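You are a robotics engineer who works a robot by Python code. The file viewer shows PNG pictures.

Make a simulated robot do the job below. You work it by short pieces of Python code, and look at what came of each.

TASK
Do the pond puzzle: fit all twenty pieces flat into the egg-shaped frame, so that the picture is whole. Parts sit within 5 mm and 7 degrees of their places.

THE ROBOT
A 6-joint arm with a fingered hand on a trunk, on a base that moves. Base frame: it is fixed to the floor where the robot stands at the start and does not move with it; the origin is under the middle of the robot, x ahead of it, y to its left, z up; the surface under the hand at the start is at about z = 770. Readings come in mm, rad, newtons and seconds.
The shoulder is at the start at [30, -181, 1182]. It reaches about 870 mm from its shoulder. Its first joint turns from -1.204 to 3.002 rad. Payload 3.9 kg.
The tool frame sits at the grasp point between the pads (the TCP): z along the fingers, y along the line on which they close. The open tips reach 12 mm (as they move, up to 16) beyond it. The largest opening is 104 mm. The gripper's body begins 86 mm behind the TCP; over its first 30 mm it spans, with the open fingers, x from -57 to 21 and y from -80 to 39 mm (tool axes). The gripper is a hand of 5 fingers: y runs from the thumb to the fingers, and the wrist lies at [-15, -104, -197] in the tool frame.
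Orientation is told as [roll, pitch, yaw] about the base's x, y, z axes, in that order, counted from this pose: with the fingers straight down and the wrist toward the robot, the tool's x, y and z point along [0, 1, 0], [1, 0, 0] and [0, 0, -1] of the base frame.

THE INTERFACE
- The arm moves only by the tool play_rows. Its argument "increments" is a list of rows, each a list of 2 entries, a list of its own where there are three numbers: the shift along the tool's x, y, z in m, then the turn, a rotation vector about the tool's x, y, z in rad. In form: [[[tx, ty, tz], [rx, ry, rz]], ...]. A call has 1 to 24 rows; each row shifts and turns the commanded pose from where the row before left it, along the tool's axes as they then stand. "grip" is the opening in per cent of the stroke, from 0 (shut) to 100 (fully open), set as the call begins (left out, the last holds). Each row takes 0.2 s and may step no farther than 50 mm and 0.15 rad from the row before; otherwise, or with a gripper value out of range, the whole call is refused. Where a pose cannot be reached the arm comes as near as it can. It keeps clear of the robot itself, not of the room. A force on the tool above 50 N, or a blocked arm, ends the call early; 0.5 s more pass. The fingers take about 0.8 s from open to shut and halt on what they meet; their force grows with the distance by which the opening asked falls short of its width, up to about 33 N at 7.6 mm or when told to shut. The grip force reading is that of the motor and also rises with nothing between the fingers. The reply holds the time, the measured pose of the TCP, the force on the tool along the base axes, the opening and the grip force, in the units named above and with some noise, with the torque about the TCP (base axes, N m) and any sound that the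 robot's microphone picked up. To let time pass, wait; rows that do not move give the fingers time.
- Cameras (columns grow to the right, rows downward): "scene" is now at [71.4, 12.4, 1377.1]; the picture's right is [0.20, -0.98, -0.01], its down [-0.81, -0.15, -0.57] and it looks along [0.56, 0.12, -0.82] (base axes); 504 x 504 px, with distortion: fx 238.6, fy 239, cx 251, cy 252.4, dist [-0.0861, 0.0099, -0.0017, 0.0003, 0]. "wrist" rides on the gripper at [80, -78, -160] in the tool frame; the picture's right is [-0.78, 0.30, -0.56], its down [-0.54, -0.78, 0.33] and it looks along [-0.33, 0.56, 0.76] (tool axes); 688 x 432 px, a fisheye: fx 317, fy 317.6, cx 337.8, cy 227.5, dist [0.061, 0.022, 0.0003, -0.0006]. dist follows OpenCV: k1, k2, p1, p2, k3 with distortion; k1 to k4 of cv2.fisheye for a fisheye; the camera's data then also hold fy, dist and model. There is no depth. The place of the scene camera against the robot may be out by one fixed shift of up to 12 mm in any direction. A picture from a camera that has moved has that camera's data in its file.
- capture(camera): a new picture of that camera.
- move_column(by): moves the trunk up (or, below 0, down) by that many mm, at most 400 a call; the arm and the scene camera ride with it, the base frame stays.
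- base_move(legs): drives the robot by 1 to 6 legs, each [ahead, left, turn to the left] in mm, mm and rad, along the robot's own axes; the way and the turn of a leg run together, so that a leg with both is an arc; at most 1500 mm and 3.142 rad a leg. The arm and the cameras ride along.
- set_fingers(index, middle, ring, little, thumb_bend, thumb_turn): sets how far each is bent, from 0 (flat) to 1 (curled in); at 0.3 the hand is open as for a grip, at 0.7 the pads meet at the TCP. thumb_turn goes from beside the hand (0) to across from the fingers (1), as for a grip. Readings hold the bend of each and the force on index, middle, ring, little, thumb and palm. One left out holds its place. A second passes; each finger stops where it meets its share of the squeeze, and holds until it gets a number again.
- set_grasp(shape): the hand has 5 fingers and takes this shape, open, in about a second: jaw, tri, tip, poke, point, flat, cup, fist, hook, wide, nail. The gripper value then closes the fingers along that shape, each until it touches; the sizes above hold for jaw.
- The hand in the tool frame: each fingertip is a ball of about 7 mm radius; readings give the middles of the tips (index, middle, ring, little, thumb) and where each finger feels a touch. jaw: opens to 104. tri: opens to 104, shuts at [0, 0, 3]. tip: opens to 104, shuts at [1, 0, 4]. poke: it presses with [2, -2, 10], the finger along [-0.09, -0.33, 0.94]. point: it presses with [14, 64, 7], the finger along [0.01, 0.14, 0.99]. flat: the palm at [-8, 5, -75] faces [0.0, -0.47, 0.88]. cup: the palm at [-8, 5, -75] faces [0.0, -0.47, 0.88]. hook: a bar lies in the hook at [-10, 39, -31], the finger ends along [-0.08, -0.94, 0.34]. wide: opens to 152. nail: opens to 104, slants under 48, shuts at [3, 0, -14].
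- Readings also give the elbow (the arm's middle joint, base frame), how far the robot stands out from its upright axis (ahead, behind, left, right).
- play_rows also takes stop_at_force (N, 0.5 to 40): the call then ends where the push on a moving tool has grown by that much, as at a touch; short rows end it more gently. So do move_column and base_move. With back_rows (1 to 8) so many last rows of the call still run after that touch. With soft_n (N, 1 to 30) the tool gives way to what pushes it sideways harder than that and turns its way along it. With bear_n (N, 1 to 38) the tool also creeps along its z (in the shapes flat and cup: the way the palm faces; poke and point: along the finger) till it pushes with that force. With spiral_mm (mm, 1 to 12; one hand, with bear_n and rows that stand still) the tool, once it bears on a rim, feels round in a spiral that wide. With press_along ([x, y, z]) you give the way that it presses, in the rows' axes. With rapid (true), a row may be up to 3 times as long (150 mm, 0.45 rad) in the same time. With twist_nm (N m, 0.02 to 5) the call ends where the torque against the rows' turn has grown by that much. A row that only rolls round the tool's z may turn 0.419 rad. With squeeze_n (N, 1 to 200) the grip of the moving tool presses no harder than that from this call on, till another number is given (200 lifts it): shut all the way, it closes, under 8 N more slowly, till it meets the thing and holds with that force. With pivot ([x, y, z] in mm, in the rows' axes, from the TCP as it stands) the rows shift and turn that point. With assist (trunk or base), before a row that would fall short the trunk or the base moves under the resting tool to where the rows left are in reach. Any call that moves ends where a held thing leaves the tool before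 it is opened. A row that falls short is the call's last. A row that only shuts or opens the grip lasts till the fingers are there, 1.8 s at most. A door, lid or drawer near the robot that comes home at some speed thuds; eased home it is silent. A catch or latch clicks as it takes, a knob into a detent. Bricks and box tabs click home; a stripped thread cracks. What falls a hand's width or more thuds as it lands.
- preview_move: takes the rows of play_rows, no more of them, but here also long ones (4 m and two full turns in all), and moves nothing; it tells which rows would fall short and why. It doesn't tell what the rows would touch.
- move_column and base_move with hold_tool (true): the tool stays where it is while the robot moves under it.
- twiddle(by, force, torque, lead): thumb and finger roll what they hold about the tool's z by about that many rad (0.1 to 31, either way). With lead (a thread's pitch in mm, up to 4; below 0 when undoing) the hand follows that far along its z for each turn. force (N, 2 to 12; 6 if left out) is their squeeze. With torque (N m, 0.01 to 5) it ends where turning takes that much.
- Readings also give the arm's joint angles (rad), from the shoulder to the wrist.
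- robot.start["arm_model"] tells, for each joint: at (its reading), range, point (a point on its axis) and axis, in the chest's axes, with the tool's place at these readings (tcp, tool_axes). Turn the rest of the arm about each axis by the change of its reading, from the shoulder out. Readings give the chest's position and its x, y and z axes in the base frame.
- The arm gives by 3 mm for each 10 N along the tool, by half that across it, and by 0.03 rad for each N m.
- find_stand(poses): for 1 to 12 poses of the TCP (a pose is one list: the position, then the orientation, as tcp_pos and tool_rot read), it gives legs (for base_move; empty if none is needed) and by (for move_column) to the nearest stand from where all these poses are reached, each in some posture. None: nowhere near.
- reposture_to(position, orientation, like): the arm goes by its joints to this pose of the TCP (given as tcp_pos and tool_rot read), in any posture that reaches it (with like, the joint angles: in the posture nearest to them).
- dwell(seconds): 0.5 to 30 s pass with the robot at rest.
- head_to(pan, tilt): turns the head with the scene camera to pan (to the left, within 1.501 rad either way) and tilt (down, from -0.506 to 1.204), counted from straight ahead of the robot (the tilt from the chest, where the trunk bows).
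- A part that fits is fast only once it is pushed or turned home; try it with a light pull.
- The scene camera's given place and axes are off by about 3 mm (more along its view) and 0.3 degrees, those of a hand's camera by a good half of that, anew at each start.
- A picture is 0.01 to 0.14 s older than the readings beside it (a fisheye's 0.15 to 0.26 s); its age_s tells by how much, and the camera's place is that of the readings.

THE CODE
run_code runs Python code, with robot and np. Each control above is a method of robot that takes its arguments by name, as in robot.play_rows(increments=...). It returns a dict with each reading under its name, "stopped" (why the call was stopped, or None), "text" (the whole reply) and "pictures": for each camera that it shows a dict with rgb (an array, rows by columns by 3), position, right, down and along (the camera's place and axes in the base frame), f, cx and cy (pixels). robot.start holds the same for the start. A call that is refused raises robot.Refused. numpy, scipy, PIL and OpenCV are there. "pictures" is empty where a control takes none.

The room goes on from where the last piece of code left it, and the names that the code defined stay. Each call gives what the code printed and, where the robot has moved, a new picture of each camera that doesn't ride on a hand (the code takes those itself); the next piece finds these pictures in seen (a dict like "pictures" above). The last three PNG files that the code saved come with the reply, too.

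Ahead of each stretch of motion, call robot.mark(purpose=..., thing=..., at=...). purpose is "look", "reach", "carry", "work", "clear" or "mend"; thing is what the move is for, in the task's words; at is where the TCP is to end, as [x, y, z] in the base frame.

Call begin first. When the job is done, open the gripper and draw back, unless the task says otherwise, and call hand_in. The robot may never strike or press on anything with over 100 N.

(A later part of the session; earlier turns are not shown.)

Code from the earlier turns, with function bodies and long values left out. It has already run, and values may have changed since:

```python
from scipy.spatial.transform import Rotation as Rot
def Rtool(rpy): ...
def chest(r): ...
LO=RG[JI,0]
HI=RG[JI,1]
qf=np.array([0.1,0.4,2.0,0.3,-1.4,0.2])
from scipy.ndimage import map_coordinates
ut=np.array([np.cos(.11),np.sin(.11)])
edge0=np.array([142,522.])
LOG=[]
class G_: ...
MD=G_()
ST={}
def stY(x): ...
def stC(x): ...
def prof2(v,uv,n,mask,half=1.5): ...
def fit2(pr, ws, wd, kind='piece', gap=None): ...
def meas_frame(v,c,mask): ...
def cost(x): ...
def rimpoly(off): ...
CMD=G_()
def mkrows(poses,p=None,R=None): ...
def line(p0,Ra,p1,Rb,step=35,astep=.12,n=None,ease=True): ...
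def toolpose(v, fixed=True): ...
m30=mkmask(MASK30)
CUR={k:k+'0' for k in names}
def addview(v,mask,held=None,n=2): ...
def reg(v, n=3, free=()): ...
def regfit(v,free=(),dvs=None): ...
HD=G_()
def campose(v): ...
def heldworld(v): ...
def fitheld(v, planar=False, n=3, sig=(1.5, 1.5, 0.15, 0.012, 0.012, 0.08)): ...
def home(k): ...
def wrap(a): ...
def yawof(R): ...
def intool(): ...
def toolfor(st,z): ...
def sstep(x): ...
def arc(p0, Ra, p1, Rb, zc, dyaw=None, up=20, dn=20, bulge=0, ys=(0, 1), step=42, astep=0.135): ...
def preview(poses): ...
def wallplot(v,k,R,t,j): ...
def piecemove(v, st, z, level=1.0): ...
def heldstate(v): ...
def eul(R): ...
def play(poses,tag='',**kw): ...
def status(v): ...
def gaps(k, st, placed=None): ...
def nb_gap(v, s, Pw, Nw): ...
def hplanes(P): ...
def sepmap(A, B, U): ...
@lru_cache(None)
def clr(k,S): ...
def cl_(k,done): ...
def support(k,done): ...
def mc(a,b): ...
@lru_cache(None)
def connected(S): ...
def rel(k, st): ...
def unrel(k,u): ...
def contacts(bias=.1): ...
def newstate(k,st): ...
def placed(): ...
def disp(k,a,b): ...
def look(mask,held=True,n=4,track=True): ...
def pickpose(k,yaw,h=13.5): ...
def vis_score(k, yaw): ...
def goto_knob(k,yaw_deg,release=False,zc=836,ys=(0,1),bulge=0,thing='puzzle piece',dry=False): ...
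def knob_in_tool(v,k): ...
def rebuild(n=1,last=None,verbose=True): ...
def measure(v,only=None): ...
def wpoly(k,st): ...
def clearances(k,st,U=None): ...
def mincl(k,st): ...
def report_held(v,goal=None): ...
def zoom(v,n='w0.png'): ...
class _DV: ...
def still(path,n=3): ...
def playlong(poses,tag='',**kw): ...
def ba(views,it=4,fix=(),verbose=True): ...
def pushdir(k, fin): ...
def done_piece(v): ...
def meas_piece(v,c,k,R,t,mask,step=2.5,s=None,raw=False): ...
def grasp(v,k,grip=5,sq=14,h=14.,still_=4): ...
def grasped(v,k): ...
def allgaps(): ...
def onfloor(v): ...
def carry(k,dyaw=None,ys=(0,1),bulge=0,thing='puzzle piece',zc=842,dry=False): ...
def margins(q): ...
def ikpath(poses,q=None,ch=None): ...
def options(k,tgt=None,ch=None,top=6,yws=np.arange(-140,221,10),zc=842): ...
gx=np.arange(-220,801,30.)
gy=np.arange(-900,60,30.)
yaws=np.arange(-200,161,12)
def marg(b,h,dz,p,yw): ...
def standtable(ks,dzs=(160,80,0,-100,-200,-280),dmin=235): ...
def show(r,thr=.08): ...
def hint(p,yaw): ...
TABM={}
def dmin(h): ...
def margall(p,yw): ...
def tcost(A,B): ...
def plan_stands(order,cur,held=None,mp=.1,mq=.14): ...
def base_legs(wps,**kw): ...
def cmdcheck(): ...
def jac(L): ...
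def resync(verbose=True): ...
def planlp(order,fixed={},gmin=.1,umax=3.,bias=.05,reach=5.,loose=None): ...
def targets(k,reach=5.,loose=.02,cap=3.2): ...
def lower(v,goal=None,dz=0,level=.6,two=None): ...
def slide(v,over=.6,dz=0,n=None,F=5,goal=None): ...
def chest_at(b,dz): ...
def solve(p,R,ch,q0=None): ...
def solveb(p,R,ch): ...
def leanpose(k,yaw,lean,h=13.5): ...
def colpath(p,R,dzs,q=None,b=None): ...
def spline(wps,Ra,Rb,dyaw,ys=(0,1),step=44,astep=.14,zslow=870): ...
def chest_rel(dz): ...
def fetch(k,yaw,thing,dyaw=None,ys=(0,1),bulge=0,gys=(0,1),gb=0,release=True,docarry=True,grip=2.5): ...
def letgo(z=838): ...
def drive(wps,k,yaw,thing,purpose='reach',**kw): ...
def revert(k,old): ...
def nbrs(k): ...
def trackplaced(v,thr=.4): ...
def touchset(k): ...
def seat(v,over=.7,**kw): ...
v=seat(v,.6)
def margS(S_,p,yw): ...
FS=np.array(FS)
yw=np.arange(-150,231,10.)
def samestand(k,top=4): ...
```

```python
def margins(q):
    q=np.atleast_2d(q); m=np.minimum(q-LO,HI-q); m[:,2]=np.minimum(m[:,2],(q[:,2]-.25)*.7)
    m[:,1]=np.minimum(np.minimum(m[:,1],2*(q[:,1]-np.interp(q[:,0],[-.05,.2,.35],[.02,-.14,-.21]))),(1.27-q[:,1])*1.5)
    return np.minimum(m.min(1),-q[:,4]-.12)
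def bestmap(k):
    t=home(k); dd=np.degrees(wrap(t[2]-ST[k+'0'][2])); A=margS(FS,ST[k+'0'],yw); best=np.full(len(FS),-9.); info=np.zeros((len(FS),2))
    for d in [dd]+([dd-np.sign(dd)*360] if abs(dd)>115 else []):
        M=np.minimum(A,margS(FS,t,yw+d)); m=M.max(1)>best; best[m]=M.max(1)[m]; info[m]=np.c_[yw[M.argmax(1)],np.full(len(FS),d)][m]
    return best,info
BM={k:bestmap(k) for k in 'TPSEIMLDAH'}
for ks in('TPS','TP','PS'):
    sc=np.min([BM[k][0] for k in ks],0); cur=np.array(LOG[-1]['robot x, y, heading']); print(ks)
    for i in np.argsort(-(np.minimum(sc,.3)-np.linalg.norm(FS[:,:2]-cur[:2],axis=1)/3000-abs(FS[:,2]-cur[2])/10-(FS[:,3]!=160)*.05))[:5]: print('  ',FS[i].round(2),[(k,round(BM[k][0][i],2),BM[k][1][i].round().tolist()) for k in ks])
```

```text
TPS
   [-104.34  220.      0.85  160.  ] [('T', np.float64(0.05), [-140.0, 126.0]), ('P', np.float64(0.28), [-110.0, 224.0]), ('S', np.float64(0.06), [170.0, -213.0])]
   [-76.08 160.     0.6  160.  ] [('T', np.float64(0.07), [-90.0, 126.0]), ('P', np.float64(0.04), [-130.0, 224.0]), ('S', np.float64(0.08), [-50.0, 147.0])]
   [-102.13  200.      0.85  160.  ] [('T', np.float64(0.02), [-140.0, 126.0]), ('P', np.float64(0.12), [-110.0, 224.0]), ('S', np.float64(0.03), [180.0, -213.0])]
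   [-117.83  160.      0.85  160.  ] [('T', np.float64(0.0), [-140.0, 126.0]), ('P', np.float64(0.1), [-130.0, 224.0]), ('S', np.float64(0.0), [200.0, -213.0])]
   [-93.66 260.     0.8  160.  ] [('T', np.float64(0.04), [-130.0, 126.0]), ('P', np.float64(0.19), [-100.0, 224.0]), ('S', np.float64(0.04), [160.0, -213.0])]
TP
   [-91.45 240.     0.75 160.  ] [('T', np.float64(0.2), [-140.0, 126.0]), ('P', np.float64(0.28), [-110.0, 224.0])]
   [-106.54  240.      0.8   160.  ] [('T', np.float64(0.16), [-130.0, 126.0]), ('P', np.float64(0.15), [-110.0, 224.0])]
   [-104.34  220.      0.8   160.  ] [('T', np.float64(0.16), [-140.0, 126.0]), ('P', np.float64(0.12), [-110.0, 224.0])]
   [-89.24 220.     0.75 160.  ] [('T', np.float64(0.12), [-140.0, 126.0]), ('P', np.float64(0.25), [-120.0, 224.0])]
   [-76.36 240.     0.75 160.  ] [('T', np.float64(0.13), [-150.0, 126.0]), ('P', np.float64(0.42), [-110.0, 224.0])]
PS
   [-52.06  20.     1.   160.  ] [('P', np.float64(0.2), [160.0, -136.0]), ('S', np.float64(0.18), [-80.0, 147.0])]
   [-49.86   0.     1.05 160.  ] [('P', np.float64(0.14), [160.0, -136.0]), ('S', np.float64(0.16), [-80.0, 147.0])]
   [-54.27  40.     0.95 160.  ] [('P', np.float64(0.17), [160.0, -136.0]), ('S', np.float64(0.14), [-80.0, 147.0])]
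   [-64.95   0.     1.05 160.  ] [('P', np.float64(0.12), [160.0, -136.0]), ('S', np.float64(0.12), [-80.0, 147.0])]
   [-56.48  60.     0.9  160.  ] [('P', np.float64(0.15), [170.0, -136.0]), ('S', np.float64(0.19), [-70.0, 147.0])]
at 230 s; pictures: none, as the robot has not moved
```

```python
for b in([-40,-90,.97],[-44,-55,.97],[-44,-55,1.03],[-52,20,1.0],[-54,35,.95],[-56,60,.9]):
    ch=chest_at(b,160); print(b,'d',round((edge0-b[:2])@ut))
    for k in 'TPS': print('  ',k,options(k,ch=ch,top=3))
```

```text
[-40, -90, 0.97] d 248
   T [(-0.24, 0.1, -70, 126, (0, 1), -70, 0.1), (-0.25, 0.08, -60, 126, (0, 0.6), 0, 0.09), (-0.288, 0.06, -80, 126, (0, 0.6), 0, 0.1)]
   P []
   S []
[-44, -55, 0.97] d 248
   T [(-0.229, 0.12, -80, 126, (0, 1), -70, 0.1), (-0.239, 0.1, -70, 126, (0, 1), -70, 0.1), (-0.268, 0.06, -60, 126, (0, 1), -70, 0.09)]
   P []
   S []
[-44, -55, 1.03] d 248
   T [(-0.358, -0.07, -50, 126, (0, 1), 0, 0.08)]
   P []
   S []
[-52, 20, 1.0] d 248
   T []
   P []
   S [(-0.133, 0.2, -70, 147, (0, 0.6), 0, 0.07), (-0.141, 0.21, -80, 147, (0, 0.6), 0, 0.07), (-0.167, 0.16, -60, 147, (0, 1), -70, 0.07)]
[-54, 35, 0.95] d 248
   T []
   P [(-0.236, -0.02, 150, -136, (0, 1), -70, 0.07), (-0.238, -0.01, 160, -136, (0, 1), -70, 0.07), (-0.248, -0.01, 170, -136, (0, 1), -70, 0.07)]
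   S [(-0.125, 0.21, -70, 147, (0, 0.6), 0, 0.07), (-0.164, 0.16, -60, 147, (0, 1), -70, 0.07), (-0.169, 0.18, -80, 147, (0, 0.6), 0, 0.07)]
[-56, 60, 0.9] d 248
   T []
   P [(-0.135, 0.1, 160, -136, (0, 1), -70, 0.07), (-0.143, 0.1, 170, -136, (0, 1), -70, 0.07), (-0.191, 0.03, 130, -136, (0.4, 1), -70, 0.08)]
   S [(-0.16, 0.18, -70, 147, (0, 0.6), 0, 0.07), (-0.202, 0.12, -60, 147, (0, 1), -70, 0.07), (-0.209, 0.14, -80, 147, (0, 0.6), 0, 0.07)]
at 230 s; pictures: none, as the robot has not moved
```

```python
for b in([-91,240,.75],[-72,200,.75],[-171,220,.65],[-209,260,.8],[-60,90,.85],[-62,110,.85],[-58,80,.88],[-66,140,.8]):
    ch=chest_at(b,160); print(b,'d',round((edge0-b[:2])@ut))
    for k in 'TPS': print('  ',k,options(k,ch=ch,top=2,yws=np.arange(-160,221,10)))
```

```text
[-91, 240, 0.75] d 263
   T []
   P [(-0.182, 0.25, -110, 224, (0, 1), -70, 0.07), (-0.274, 0.15, -100, 224, (0, 1), -70, 0.08)]
   S [(-0.355, -0.06, 150, -213, (0.4, 1), -70, 0.07), (-0.358, -0.08, 160, -213, (0, 1), -70, 0.07)]
[-72, 200, 0.75] d 248
   T []
   P []
   S []
[-171, 220, 0.65] d 344
   T [(-0.146, 0.18, -80, 126, (0, 1), 0, 0.1), (-0.204, 0.12, -70, 126, (0, 1), 0, 0.1)]
   P []
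   S [(-0.157, 0.22, -110, 147, (0, 1), 0, 0.09)]
[-209, 260, 0.8] d 378
   T [(-0.128, 0.23, -90, 126, (0, 1), -70, 0.09), (-0.172, 0.18, -80, 126, (0, 1), -70, 0.1)]
   P []
   S [(-0.083, 0.3, -120, 147, (0, 1), 0, 0.08), (-0.104, 0.29, -130, 147, (0, 1), 0, 0.08)]
[-60, 90, 0.85] d 248
   T []
   P [(-0.277, -0.06, 170, -136, (0, 1), 0, 0.07), (-0.404, 0.02, -120, 224, (0, 1), 0, 0.07)]
   S [(-0.218, 0.12, -70, 147, (0, 1), -70, 0.07), (-0.228, 0.12, -80, 147, (0, 0.6), 0, 0.07)]
[-62, 110, 0.85] d 248
   T []
   P []
   S []
[-58, 80, 0.88] d 247
   T []
   P [(-0.132, 0.1, 160, -136, (0, 1), -70, 0.07), (-0.173, 0.05, 170, -136, (0, 1), 0, 0.07)]
   S [(-0.201, 0.15, -80, 147, (0, 0.6), 0, 0.07), (-0.223, 0.11, -70, 147, (0, 1), -70, 0.07)]
[-66, 140, 0.8] d 249
   T []
   P [(-0.278, 0.16, -130, 224, (0, 1), 0, 0.07), (-0.293, 0.13, -120, 224, (0, 1), 0, 0.07)]
   S [(-0.377, -0.03, -80, 147, (0, 1), -70, 0.07), (-0.393, -0.08, -70, 147, (0, 1), 0, 0.07)]
at 230 s; pictures: none, as the robot has not moved
```

```python
th="puzzle piece with the duck's head"
letgo(); r=drive([(-41,-88,1.0)],'T',-65,th); o=options('T'); print(o)
for ys in((0,1),(0,.6),(.4,1)):
  for bl in(0,60,120):
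    print(ys,bl,end=' '); goto_knob('T',-65,ys=ys,bulge=bl,dry=True)
```

```text
base [-41.7   -96.3     1.004] d 250 cmd [391.2 200.  838. ] read [393.8, 204.6, 838.6] t 234.5
  resync [4.2 2.8 2.1] [-2.2  2.  -6.8]
[(-0.175, 0.14, -60, 126, (0, 1), -70, 0.09), (-0.177, 0.15, -70, 126, (0, 1), -70, 0.1), (-0.222, 0.11, -80, 126, (0, 1), -70, 0.1), (-0.34, 0.0, -90, 126, (0, 1), -70, 0.09)]
(0, 1) 0 rows 20 margin 0.14 None
(0, 1) 60 rows 20 margin 0.23 None
(0, 1) 120 rows 20 margin 0.23 None
(0, 0.6) 0 rows 25 margin -0.16 row 6, 7, 8, 9, 10, 11, 12, 13, 14, 15, 16, 17, 18, 19, 20, 21, 22, 23, 24 (row 6: the arm would meet the robot's body; short by 3.0 mm and 0.017 rad; another posture of the arm reaches the last pose; with assist the robot looks for a place from which the rows are in reach)
(0, 0.6) 60 rows 25 margin 0.09 None
(0, 0.6) 120 rows 26 margin 0.13 None
(0.4, 1) 0 rows 25 margin 0.23 None
(0.4, 1) 60 rows 25 margin 0.23 None
(0.4, 1) 120 rows 26 margin 0.23 None
at 235 s; pictures: scene
```

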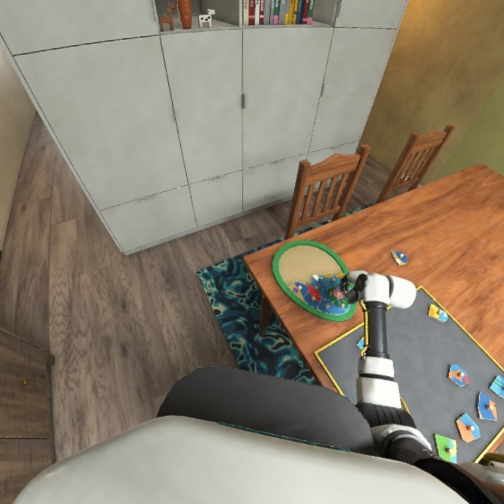

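```python
import functools
_targets=targets if '_targets' not in globals() else _targets
def targets(k,reach=7.,**kw): return _targets(k,reach=reach,**kw)
v=fetch('T',-66,th,dyaw=126,gb=50,bulge=-70,release=False)
```

```text
cmd [ 322.4 -290.9  828.7] cam-cmd [ 1.  -3.   1.1] reg-cmd [ 0.7 -3.   0.4] [  1. -10.  -4.] F [0.6, 0.0, 1.4] grip 0.1 32.2
  knob [ 0.1 -1.3 42.7]
  grip 10.0 7.1 [3.4, 6.7, 0.0, 0.0, 8.6, 0.0] [0.1, -0.3, -0.4] 242.7
  grasp turned it -6.6 deg; sd [0.067 0.061 0.004] n 56 rms 0.1 in tool [-1.2  1.7 12.6]
  plan T final [ 2.159  0.099 -0.   ] (as they lie [ 1.202  0.372 -0.   ] ) drop off [-2.935  7.182  0.   ] clear 2.78 viol 0.0 last [1.1, 1.5, 1.5] [1.3, 1.5, 1.7]
   final gaps {'C': [-0.8, -0.6], 'Q': [-1.0, -1.0], 'e5': [-0.0, -0.0], 'e6': [0.4, 0.4]}
  carry (0, 1) -70 842 margin 0.19 end 0.19
  shifted:  O(-0.4,-0.3,-0.6)
  BA n 24510 px 0.115 EG [165.32 118.58   0.2 ]; d [0.29]; df [0.6]; zr [787.26]; wr [21.16]; zt [786.71]; zb [781.08]; zp [789.6]; he [-1.23  1.45 -1.27  2.49 -3.81 -0.42]; fr [360.39 327.3   -1.46]
  plan T final [2.116 0.124 0.   ] (as they lie [ 1.144  0.4   -0.   ] ) drop off [-2.933  7.197  0.   ] clear 2.82 viol 0.0 last [1.1, 1.5, 1.5] [1.3, 1.5, 1.7]
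   final gaps {'C': [-0.8, -0.6], 'Q': [-1.0, -1.0], 'e5': [0.0, 0.0], 'e6': [0.4, 0.4]}
  cmd [441.3 342.  816.1] cam-cmd [ 0.1 -1.8  0.1] reg-cmd [ 0.8 -0.6  1.1] [ 4. -6. -3.] F [-0.1, -0.8, -1.2] grip 9.7 6.2
  inhand [0.17 0.53 0.1 ] [-0.6 -1.1  0. ] n 49 rms 0.06 | z-seat 15.1 tilt [0.2 1. ] err [ 1.42 -0.86] -0.2 deg clear 1.38
   B3 [0.908 0.291 0.006] {'C': [0.6, 1.0], 'G': [0.3, 0.3], 'J': [0.2, 0.0], 'R': [0.3, 0.5], 'N': [-0.1, -0.1], 'K': [0.3, 0.5]}
   C2 [ 0.842  0.602 -0.005] {'G': [0.8, 0.3], 'B': [1.0, 0.6], 'K': [0.0, -0.1], 'Q': [0.1, -0.2]}
   F2 [ 1.755  0.436 -0.001] {'R': [0.3, 0.2], 'J': [0.7, 0.1], 'O': [0.1, -0.2], 'e19': [0.4, 0.3], 'e20': [0.1, 0.0]}
   G1 [1.167 0.386 0.006] {'B': [0.3, 0.3], 'C': [0.3, 0.8], 'J': [1.2, 1.0]}
   J2 [1.632 0.088 0.01 ] {'B': [0.0, 0.2], 'G': [1.0, 1.2], 'O': [0.0, 0.1], 'F': [0.1, 0.7]}
   K3 [0.246 0.459 0.   ] {'Q': [0.1, 0.1], 'C': [-0.1, 0.0], 'B': [0.5, 0.3], 'N': [0.3, 0.1], 'e1': [0.1, 0.1], 'e2': [0.1, 0.1], 'e3': [0.1, 0.1]}
   N5 [0.202 0.852 0.006] {'K': [0.1, 0.3], 'B': [-0.1, -0.1], 'R': [0.1, 0.3], 'e22': [0.8, 0.8], 'e23': [0.5, 0.6], 'e0': [0.2, 0.3], 'e1': [-0.0, 0.1]}
   O2 [2.411 0.24  0.006] {'F': [-0.2, 0.1], 'J': [0.1, 0.0], 'e17': [0.6, 0.7], 'e18': [0.2, 0.4], 'e19': [0.0, 0.1]}
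   Q1 [ 0.486  0.05  -0.   ] {'C': [-0.2, 0.1], 'K': [0.1, 0.1], 'e3': [0.3, 0.3], 'e4': [0.4, 0.4], 'e5': [0.4, 0.4]}
   R4 [1.228 0.734 0.001] {'N': [0.3, 0.1], 'B': [0.5, 0.3], 'F': [0.2, 0.3], 'e20': [0.6, 0.6], 'e21': [0.3, 0.4], 'e22': [0.0, 0.0]}
at 249 s; pictures: scene, w1.png, w0.png
```

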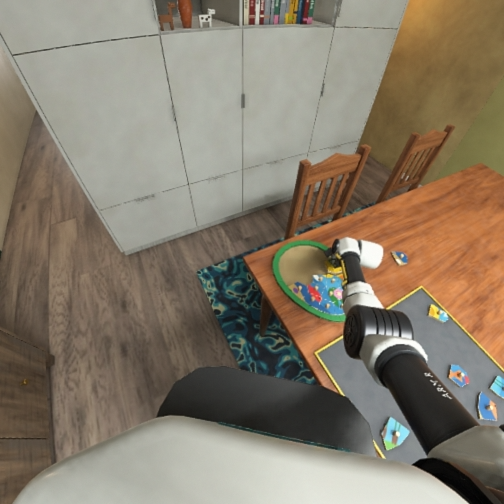

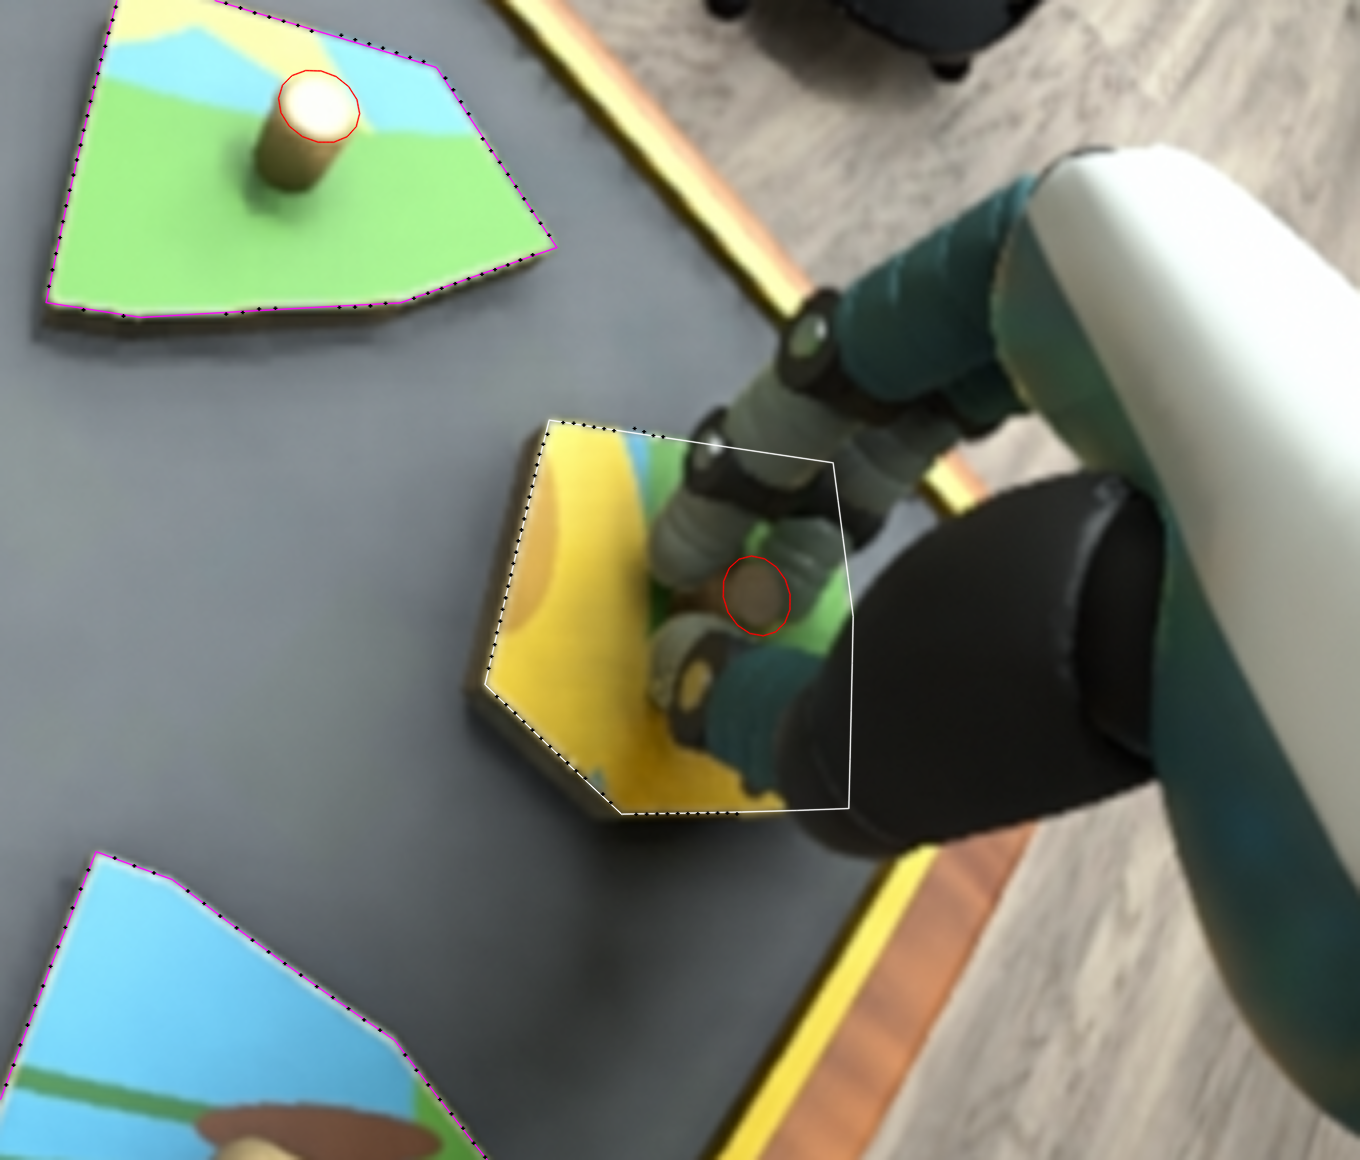

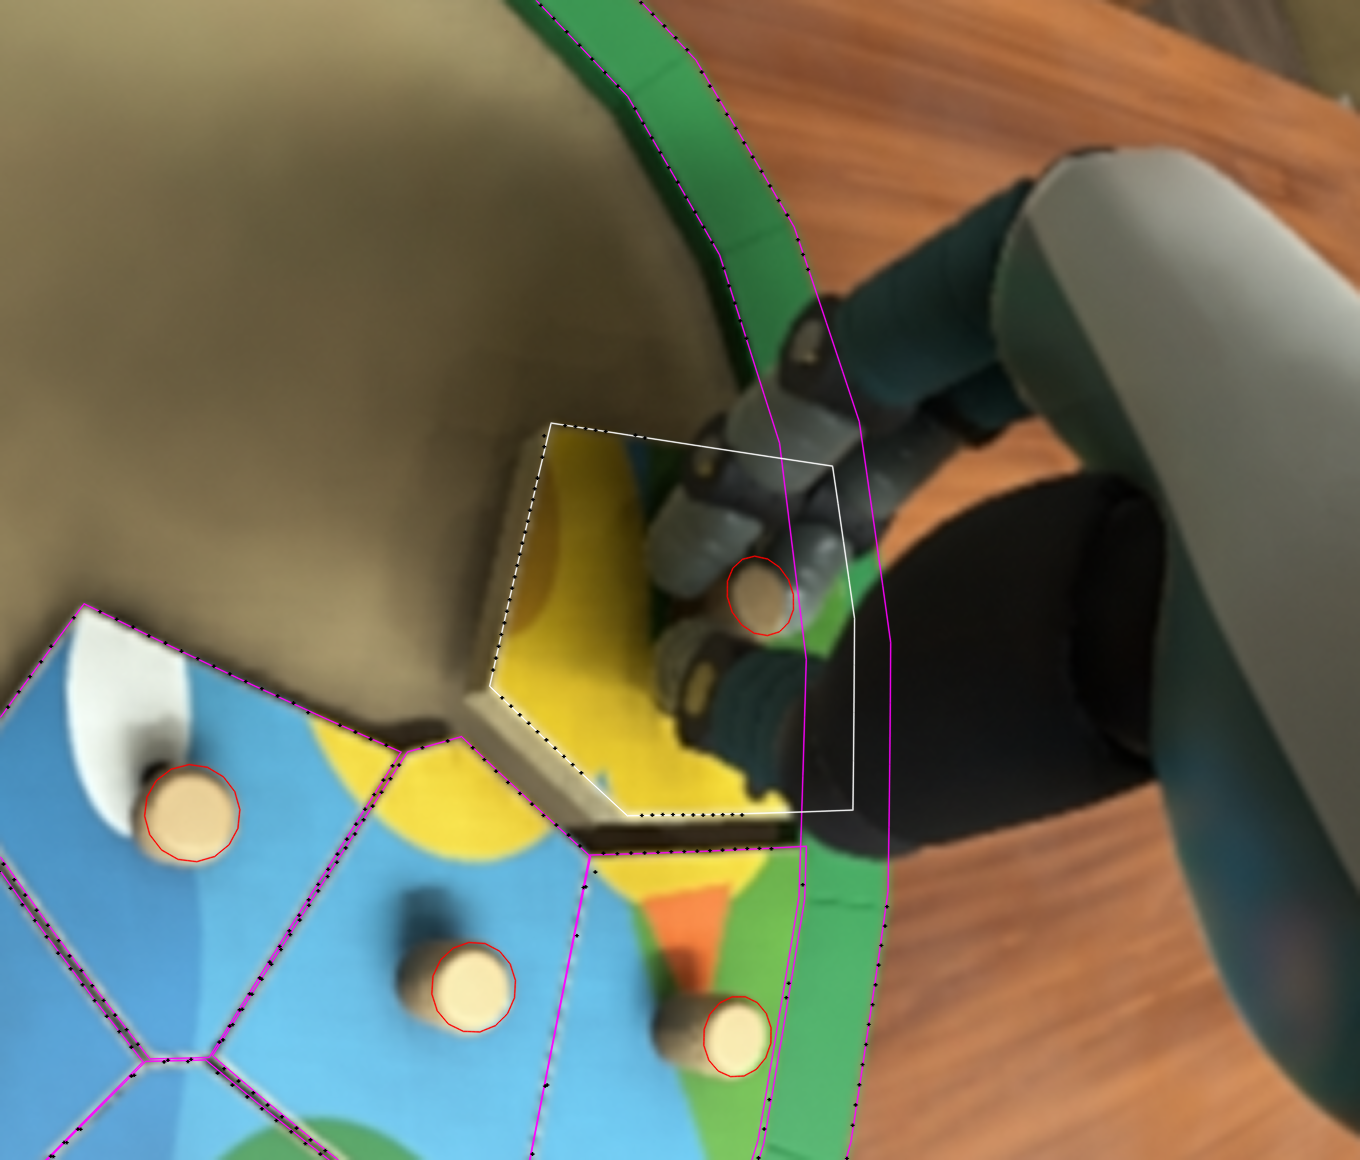

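```python
v=seat(v,.8)
```

```text
cmd [439.7 342.6 800.9] cam-cmd [ 0.4 -0.8  0.6] reg-cmd [ 0.4 -0.4  1.5] [ 3. -9. -4.] F [-0.7, -0.1, -1.0] grip 9.7 6.2
  inhand [ 0.55  0.02 -0.07] [-0.5  0.4  1.3] n 55 rms 0.11 | z-seat 0.2 tilt [-0.1 -1. ] err [-0.97 -0.08] 1.3 deg clear 1.90
  shifted:  C(-0.9,-0.2,1.0)
  cmd [444.1 334.6 800.9] cam-cmd [0.8 0.4 1.2] reg-cmd [-0.1  0.2  1.5] [ 3. -3.  0.] F [-2.0, 0.6, 0.7] grip 12.1 5.2
  inhand [-0.44  0.24  0.06] [ 0.3  0.6 -0.1] n 50 rms 0.10 | z-seat 0.1 tilt [ 0.1 -0.6] err [0.17 0.23] 0.1 deg clear -0.85
   flat: err [0.26 0.28] -0.1 gaps {'C': [0.8, 0.3], 'Q': [-0.7, -0.8], 'e5': [-0.2, -0.2], 'e6': [0.1, 0.0]}
   B3 [0.908 0.291 0.006] {'C': [0.2, -0.0], 'G': [0.3, 0.3], 'J': [0.2, 0.0], 'R': [0.3, 0.5], 'N': [-0.1, -0.1], 'K': [0.3, 0.5]}
   C3 [ 0.964 -0.33   0.012] {'G': [-0.3, 0.0], 'B': [-0.0, 0.2], 'K': [-0.2, 0.0], 'Q': [0.5, 1.1]}
   F2 [ 1.755  0.436 -0.001] {'R': [0.3, 0.2], 'J': [0.7, 0.1], 'O': [0.1, -0.2], 'e19': [0.4, 0.3], 'e20': [0.1, 0.0]}
   G1 [1.167 0.386 0.006] {'B': [0.3, 0.3], 'C': [0.0, -0.3], 'J': [1.2, 1.0]}
   J2 [1.632 0.088 0.01 ] {'B': [0.0, 0.2], 'G': [1.0, 1.2], 'O': [0.0, 0.1], 'F': [0.1, 0.7]}
   K3 [0.246 0.459 0.   ] {'Q': [0.1, 0.1], 'C': [0.0, -0.2], 'B': [0.5, 0.3], 'N': [0.3, 0.1], 'e1': [0.1, 0.1], 'e2': [0.1, 0.1], 'e3': [0.1, 0.1]}
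   N5 [0.202 0.852 0.006] {'K': [0.1, 0.3], 'B': [-0.1, -0.1], 'R': [0.1, 0.3], 'e22': [0.8, 0.8], 'e23': [0.5, 0.6], 'e0': [0.2, 0.3], 'e1': [-0.0, 0.1]}
   O2 [2.411 0.24  0.006] {'F': [-0.2, 0.1], 'J': [0.1, 0.0], 'e17': [0.6, 0.7], 'e18': [0.2, 0.4], 'e19': [0.0, 0.1]}
   Q1 [ 0.486  0.05  -0.   ] {'C': [1.1, 0.5], 'K': [0.1, 0.1], 'e3': [0.3, 0.3], 'e4': [0.4, 0.4], 'e5': [0.4, 0.4]}
   R4 [1.228 0.734 0.001] {'N': [0.3, 0.1], 'B': [0.5, 0.3], 'F': [0.2, 0.3], 'e20': [0.6, 0.6], 'e21': [0.3, 0.4], 'e22': [0.0, 0.0]}
at 253 s; pictures: scene, w0.png
```

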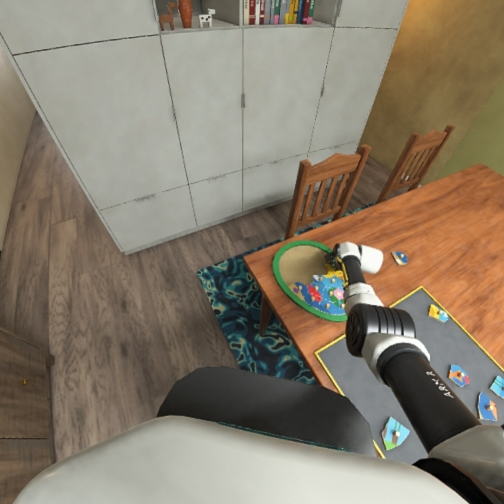

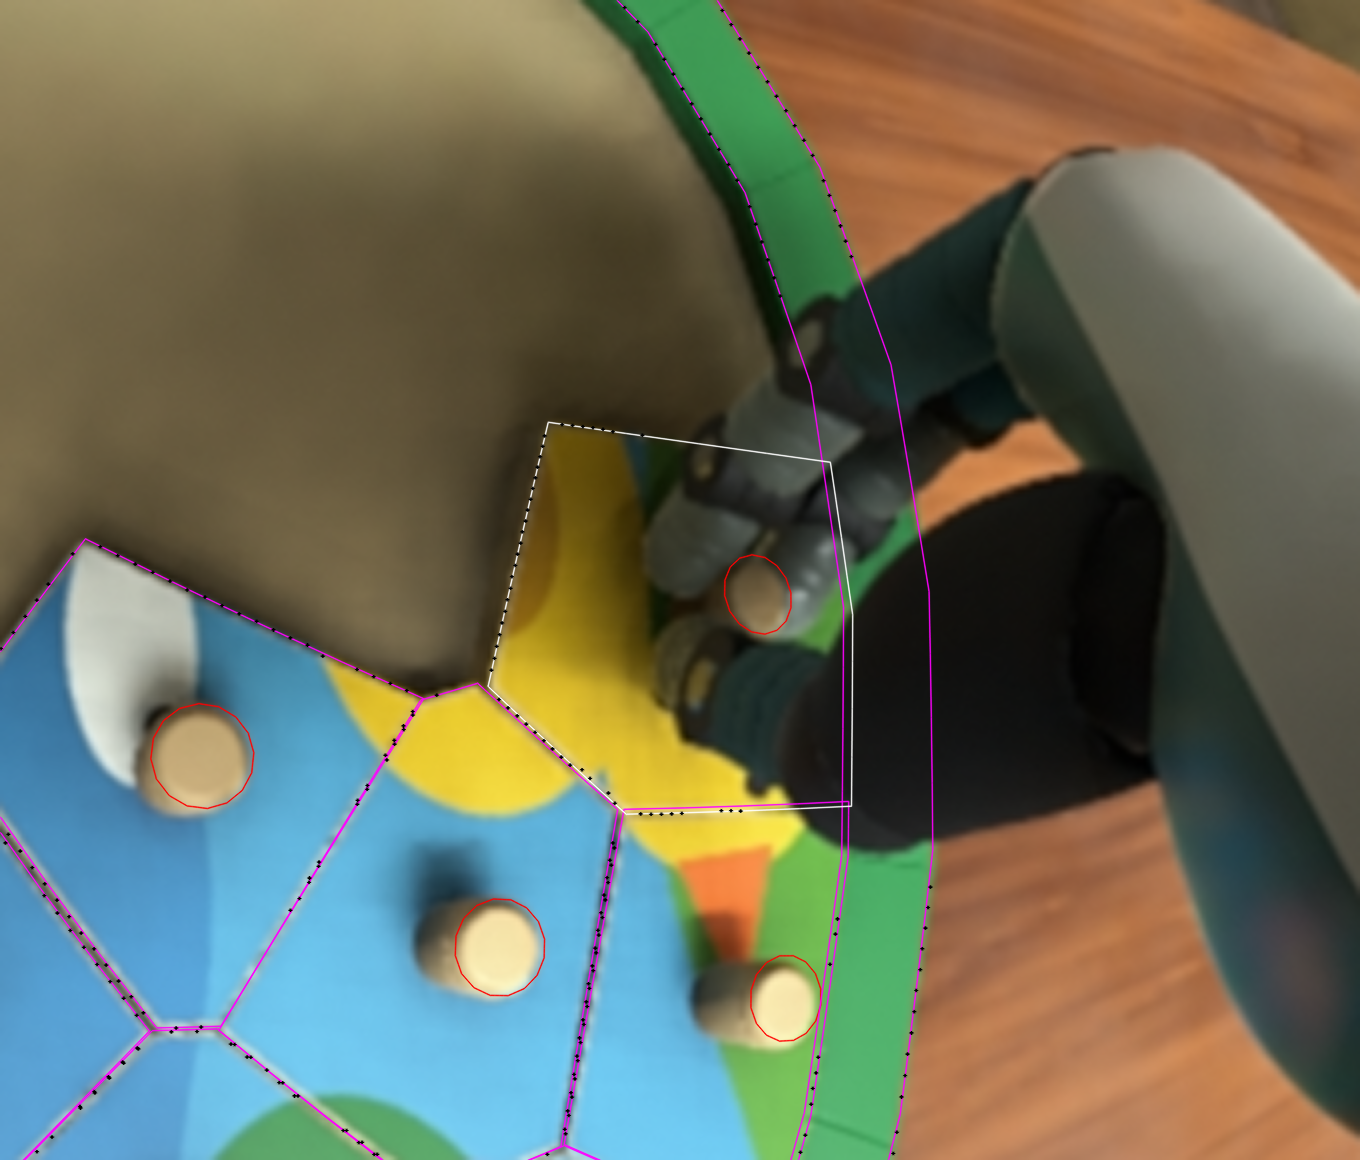

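```python
done_piece(v)
def simcarry(k,yaw,b1,dz1=None,dy=None,zc=842,show=True):
    # pick here, drive to b1, carry: best path margin
    b0=np.array(LOG[-1]['robot x, y, heading']); dz0=LOG[-1]['trunk travel left (down, up)'][1]; dz0=169-dz0; dz1=dz0 if dz1 is None else dz1
    p,R=pickpose(k,np.radians(yaw)); q=qf.copy(); q[5]=-(np.radians(yaw)-b0[2])+.3
    q,m0,el=solve(p,R,chest(LOG[-1]),q); p[2]=zc; q,m1,el=solve(p,R,chest(LOG[-1]),q)
    Rz=Rot.from_rotvec([0,0,b1[2]-b0[2]]).as_matrix(); p=Rz@(p-np.r_[b0[:2],0])+np.r_[b1[:2],dz1-dz0]; R=Rz@R
    t=home(k); d=wrap(t[2]-ST[CUR[k]][2]) if dy is None else np.radians(dy); Rb=Rtool([0,0,np.radians(yaw)+d]); p1=np.r_[t[:2],MD.zp+14]; best=None
    for bl in(0,-50,-100,50):
        for ys in((0,1),(0,.7),(.3,1)):
            path=arc(p,R,p1+[0,0,14],Rb,max(zc,p[2]),dyaw=d-(b1[2]-b0[2]),up=0,dn=18,ys=ys,bulge=bl,step=44,astep=.14)+[(p1,Rb)]; Q,mg=ikpath(path,q,chest_at(b1,dz1))
            if best is None or mg.min()>best[0]+.03: best=(round(float(mg.min()),2),round(float(mg[-1]),2),bl,ys)
    return round(float(m0),2),round(float(m1),2),best
for yaw in(160,180,200,210):
    for b1 in([-52,20,1.0],[-54,40,.97],[-49,-10,1.05]): print(yaw,b1,simcarry('P',yaw,b1))
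```

```text
160 [-52, 20, 1.0] (0.24, -0.15, (-0.03, 0.24, -50, (0.3, 1)))
160 [-54, 40, 0.97] (0.24, -0.15, (-0.03, 0.23, -50, (0.3, 1)))
160 [-49, -10, 1.05] (0.24, -0.15, (-0.03, 0.2, -50, (0.3, 1)))
180 [-52, 20, 1.0] (0.35, -0.01, (0.11, 0.34, 0, (0.3, 1)))
180 [-54, 40, 0.97] (0.35, -0.01, (0.11, 0.33, 0, (0.3, 1)))
180 [-49, -10, 1.05] (0.35, -0.01, (0.11, 0.31, 0, (0.3, 1)))
200 [-52, 20, 1.0] (0.33, 0.11, (0.19, 0.42, 0, (0, 1)))
200 [-54, 40, 0.97] (0.33, 0.11, (0.19, 0.42, 0, (0, 1)))
200 [-49, -10, 1.05] (0.33, 0.11, (0.19, 0.35, 0, (0, 1)))
210 [-52, 20, 1.0] (0.22, 0.17, (0.26, 0.41, 0, (0, 1)))
210 [-54, 40, 0.97] (0.22, 0.17, (0.26, 0.46, 0, (0, 1)))
210 [-49, -10, 1.05] (0.22, 0.17, (0.26, 0.32, 0, (0, 1)))
at 253 s; pictures: none, as the robot has not moved
```

```python
def goto_knob(k,yaw_deg,release=False,zc=836,ys=(0,1),bulge=0,thing='puzzle piece',dry=False):
    yaw=np.radians(yaw_deg); p,R=pickpose(k,yaw,42.); y0=yawof(CMD.R); h=LOG[-1]['robot x, y, heading'][2]
    dy=(wrap(yaw-h))-(wrap(y0-h)); c=[]
    for ys_,bl in [(ys,bulge)]+[(a,b) for b in(0,50,-50,100,-100,160) for a in((0,1),(0,.7),(.3,1))]:
        path=arc(CMD.p,CMD.R,p,R,max(zc,p[2]),dyaw=dy,up=22 if release else 0,dn=0,ys=ys_,bulge=bl,step=44,astep=.14); Q,mg=ikpath(path)
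        c.append((min(mg.min(),.2)-len(path)*.004-abs(bl)*2e-4-len(c)*1e-4,mg.min(),ys_,bl,path))
    c.sort(key=lambda x:-x[0]); pv='model'
    for sc,m,ys_,bl,path in c[:5]:
        if m<-.05: break
        pv=preview(path)
        if not pv: break
    print('  reach',ys_,bl,'rows',len(path),'margin',round(m,2),pv or '')
    if dry or pv: return None
    if release:
        robot.mark(purpose='clear',thing='the placed puzzle piece',at=[float(x) for x in CMD.p])
        play([(CMD.p,CMD.R)],'open',grip=30)
    robot.mark(purpose='reach',thing=thing,at=[float(x) for x in pickpose(k,yaw)[0]])
    playlong(path,'reach',grip=30)
    v=look(m30,held=False); status(v); return v
def liftdrive(k,wps,thing,z=842,to=None):
    targets(k); p=CMD.p.copy(); R=CMD.R; p1=np.r_[p[:2] if to is None else to,z]
    path=[(np.r_[p[:2]+(p1[:2]-p[:2])*a,p[2]+(z-p[2])*u],R) for u,a in((.15,0),(.45,.05),(.8,.5),(1,1))]; pv=preview(path)
    if pv: print(pv); return None
    robot.mark(purpose='carry',thing=thing,at=[float(x) for x in toolfor(HD.fin,MD.zp)[0]])
    play(path,'lift'); r=base_legs(wps); resync(); return r
def finish_carry(k,thing,**kw):
    targets(k); v=carry(k,thing=thing,**kw)
    if v is None: return None
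    rebuild(1,2); targets(k); report_held(v,HD.drop); zoom(v); allgaps(); return v
th="puzzle piece with the duck's tail"
w=fetch('P',207,th,docarry=False)
if w is not None and HD.k=='P': r=liftdrive('P',[(-54,32,.98)],th)
```

```text
reach (0, 1) 0 rows 23 margin 0.25 
  cmd [ 422.3 -280.8  828.7] cam-cmd [-0.3 -0.4 -1.7] reg-cmd [-0.3 -0.6  0. ] [ 6. -4. -4.] F [-0.7, 0.1, 0.4] grip 0.1 31.6
  knob [-0.2  1.5 42. ]
  grip 9.7 8.4 [4.1, 4.3, 0.0, 0.1, 7.4, 0.1] [-0.1, -0.4, 0.1] 265.0
  grasp turned it -0.9 deg; sd [0.051 0.111 0.004] n 51 rms 0.11 in tool [ 0.1  2.2 15.6]
  plan P final [-0.     0.651 -0.   ] (as they lie [-0.227  0.67  -0.   ] ) drop off [-4.306  0.878  0.   ] clear 3.2 viol 0.0 last [1.2, 1.5, 1.5] [1.3, 1.5, 1.7]
   final gaps {'T': [2.4, 2.5], 'e6': [0.0, 0.0], 'e7': [0.0, 0.0], 'e8': [0.1, 0.1]}
  base [-45.5    28.5     0.979] d 241 cmd [ 414.1 -167.2  842. ] read [411.5, -163.0, 840.7] t 268.2
  resync [-2.8  4.7 -1. ] [-3.5  5.  -1.1]
at 268 s; pictures: scene, w1.png
```

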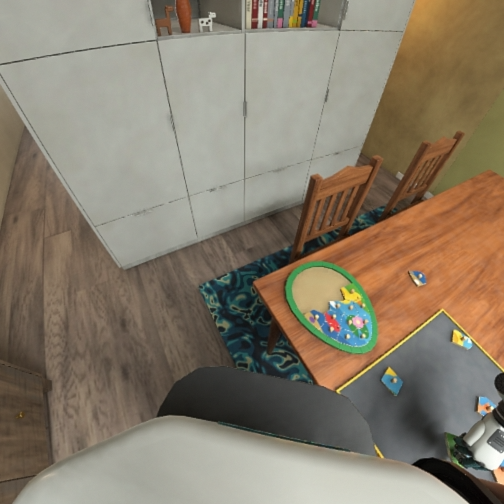

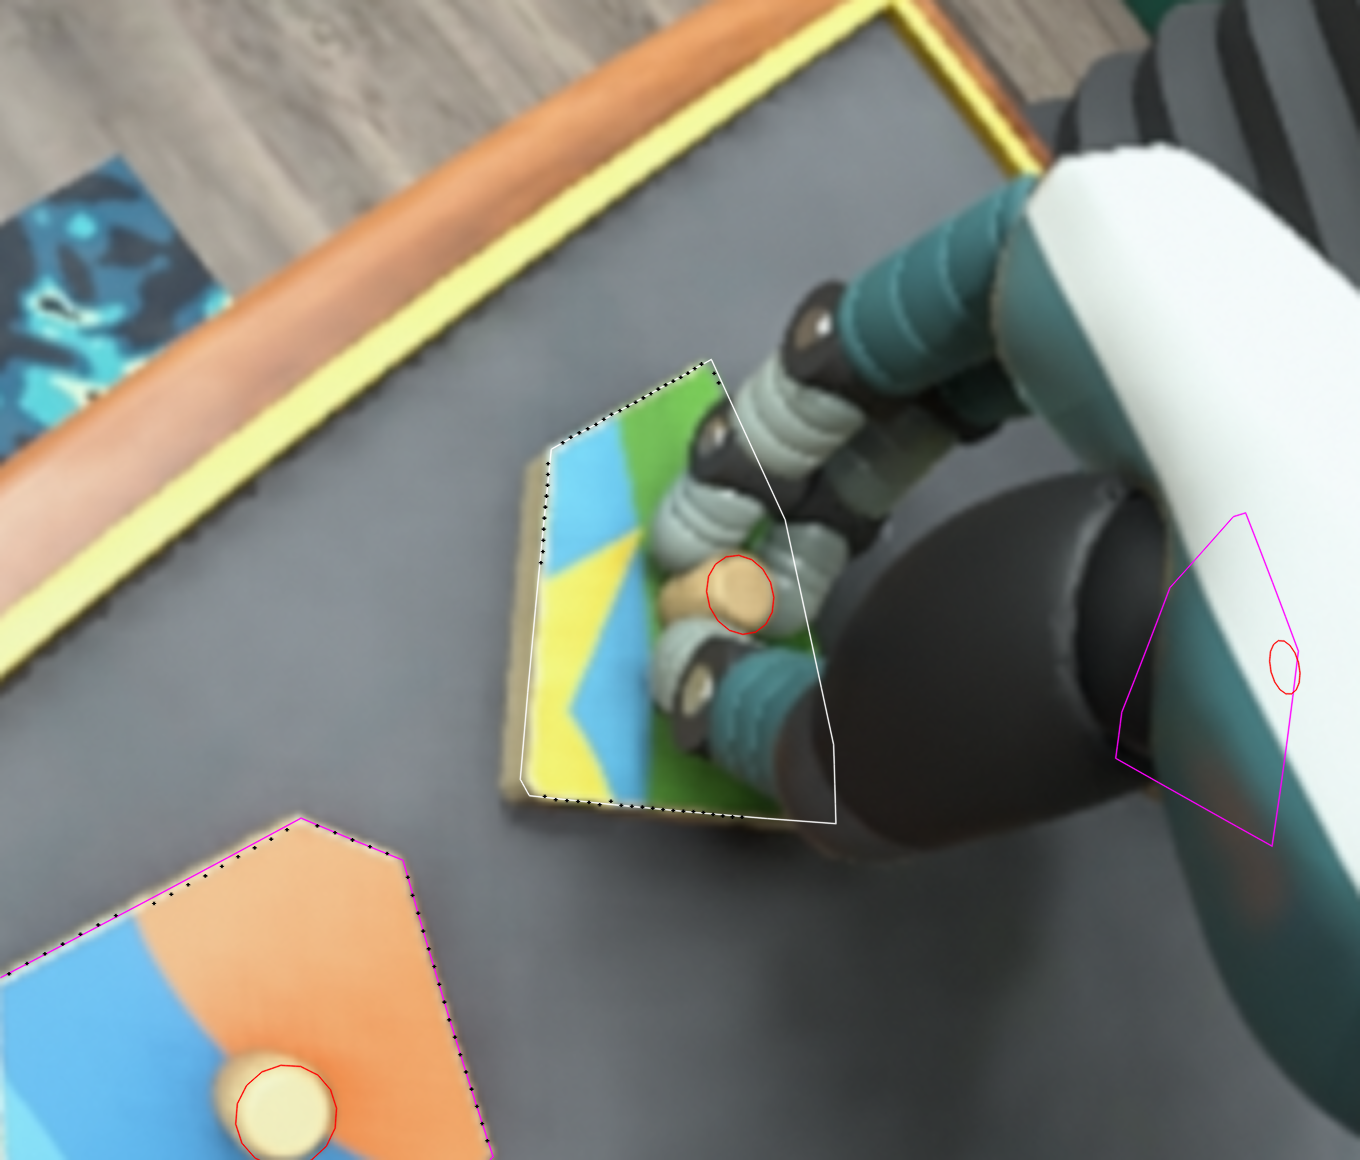

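```python
v=finish_carry('P',th,dyaw=-136)
```

```text
plan P final [-0.     0.651 -0.   ] (as they lie [-0.227  0.67  -0.   ] ) drop off [-4.306  0.878  0.   ] clear 3.2 viol 0.0 last [1.2, 1.5, 1.5] [1.3, 1.5, 1.7]
   final gaps {'T': [2.4, 2.5], 'e6': [0.0, 0.0], 'e7': [0.0, 0.0], 'e8': [0.1, 0.1]}
  carry (0, 1) 0 842 margin 0.24 end 0.44
  shifted:  T(-0.7,0.6,-0.0)
  BA n 25771 px 0.115 EG [165.34 118.58   0.2 ]; d [0.27]; df [0.66]; zr [787.05]; wr [21.16]; zt [786.49]; zb [780.85]; zp [789.41]; he [-1.31  1.46 -1.19  2.67 -3.74 -0.52]; fr [360.39 327.36  -1.46]
  plan P final [-0.     0.656 -0.   ] (as they lie [ 0.308  0.692 -0.   ] ) drop off [-4.83   1.548  0.   ] clear 3.25 viol 0.0 last [1.0, 1.4, 1.4] [1.3, 1.5, 1.7]
   final gaps {'T': [1.6, 1.7], 'e6': [0.0, 0.0], 'e7': [0.0, 0.0], 'e8': [0.1, 0.1]}
  cmd [439.  399.7 819.1] cam-cmd [0.8 0.1 0.3] reg-cmd [ 0.7 -0.2  0.6] [ 0.  1. -3.] F [0.1, -0.8, -0.2] grip 7.4 4.3
  inhand [0.16 0.41 0.62] [-2.2  0.5 -3.6] n 59 rms 0.08 | z-seat 15.2 tilt [ 2.3 -0.4] err [ 1.2  -0.98] -3.8 deg clear 0.33
   B3 [1.017 0.29  0.006] {'C': [0.4, 0.1], 'G': [0.3, 0.3], 'J': [0.2, 0.0], 'R': [0.3, 0.5], 'N': [-0.1, -0.1], 'K': [0.3, 0.5]}
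   C3 [ 1.025 -0.107  0.014] {'G': [-0.1, 0.3], 'B': [0.1, 0.4], 'K': [-0.3, -0.0], 'Q': [0.2, 0.9], 'T': [0.4, 0.9]}
   F2 [ 1.844  0.41  -0.001] {'R': [0.3, 0.2], 'J': [0.7, 0.1], 'O': [0.2, -0.1], 'e19': [0.4, 0.3], 'e20': [0.1, 0.0]}
   G1 [1.232 0.311 0.008] {'B': [0.3, 0.3], 'C': [0.3, -0.1], 'J': [1.0, 0.9]}
   J2 [1.703 0.088 0.011] {'B': [0.0, 0.2], 'G': [0.9, 1.0], 'O': [0.0, 0.2], 'F': [0.1, 0.7]}
   K3 [0.291 0.48  0.   ] {'Q': [0.1, 0.1], 'C': [-0.0, -0.3], 'B': [0.5, 0.3], 'N': [0.3, 0.1], 'e1': [0.1, 0.1], 'e2': [0.1, 0.1], 'e3': [0.1, 0.1]}
   N5 [0.268 0.855 0.006] {'K': [0.1, 0.3], 'B': [-0.1, -0.1], 'R': [0.1, 0.3], 'e22': [0.8, 0.8], 'e23': [0.4, 0.6], 'e0': [0.2, 0.3], 'e1': [-0.0, 0.1]}
   O2 [2.394 0.208 0.006] {'F': [-0.1, 0.2], 'J': [0.2, 0.0], 'e17': [0.6, 0.7], 'e18': [0.2, 0.5], 'e19': [0.1, 0.1]}
   Q1 [0.49  0.069 0.   ] {'T': [-0.1, -0.0], 'C': [0.9, 0.2], 'K': [0.1, 0.1], 'e3': [0.3, 0.3], 'e4': [0.4, 0.4], 'e5': [0.5, 0.5]}
   R4 [1.325 0.725 0.001] {'N': [0.3, 0.1], 'B': [0.5, 0.3], 'F': [0.2, 0.3], 'e20': [0.6, 0.6], 'e21': [0.3, 0.3], 'e22': [-0.0, -0.0]}
   T2 [ 1.061 -0.081 -0.002] {'C': [0.9, 0.4], 'Q': [-0.0, -0.1], 'e5': [0.6, 0.5], 'e6': [0.7, 0.6]}
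at 273 s; pictures: scene, w0.png
```

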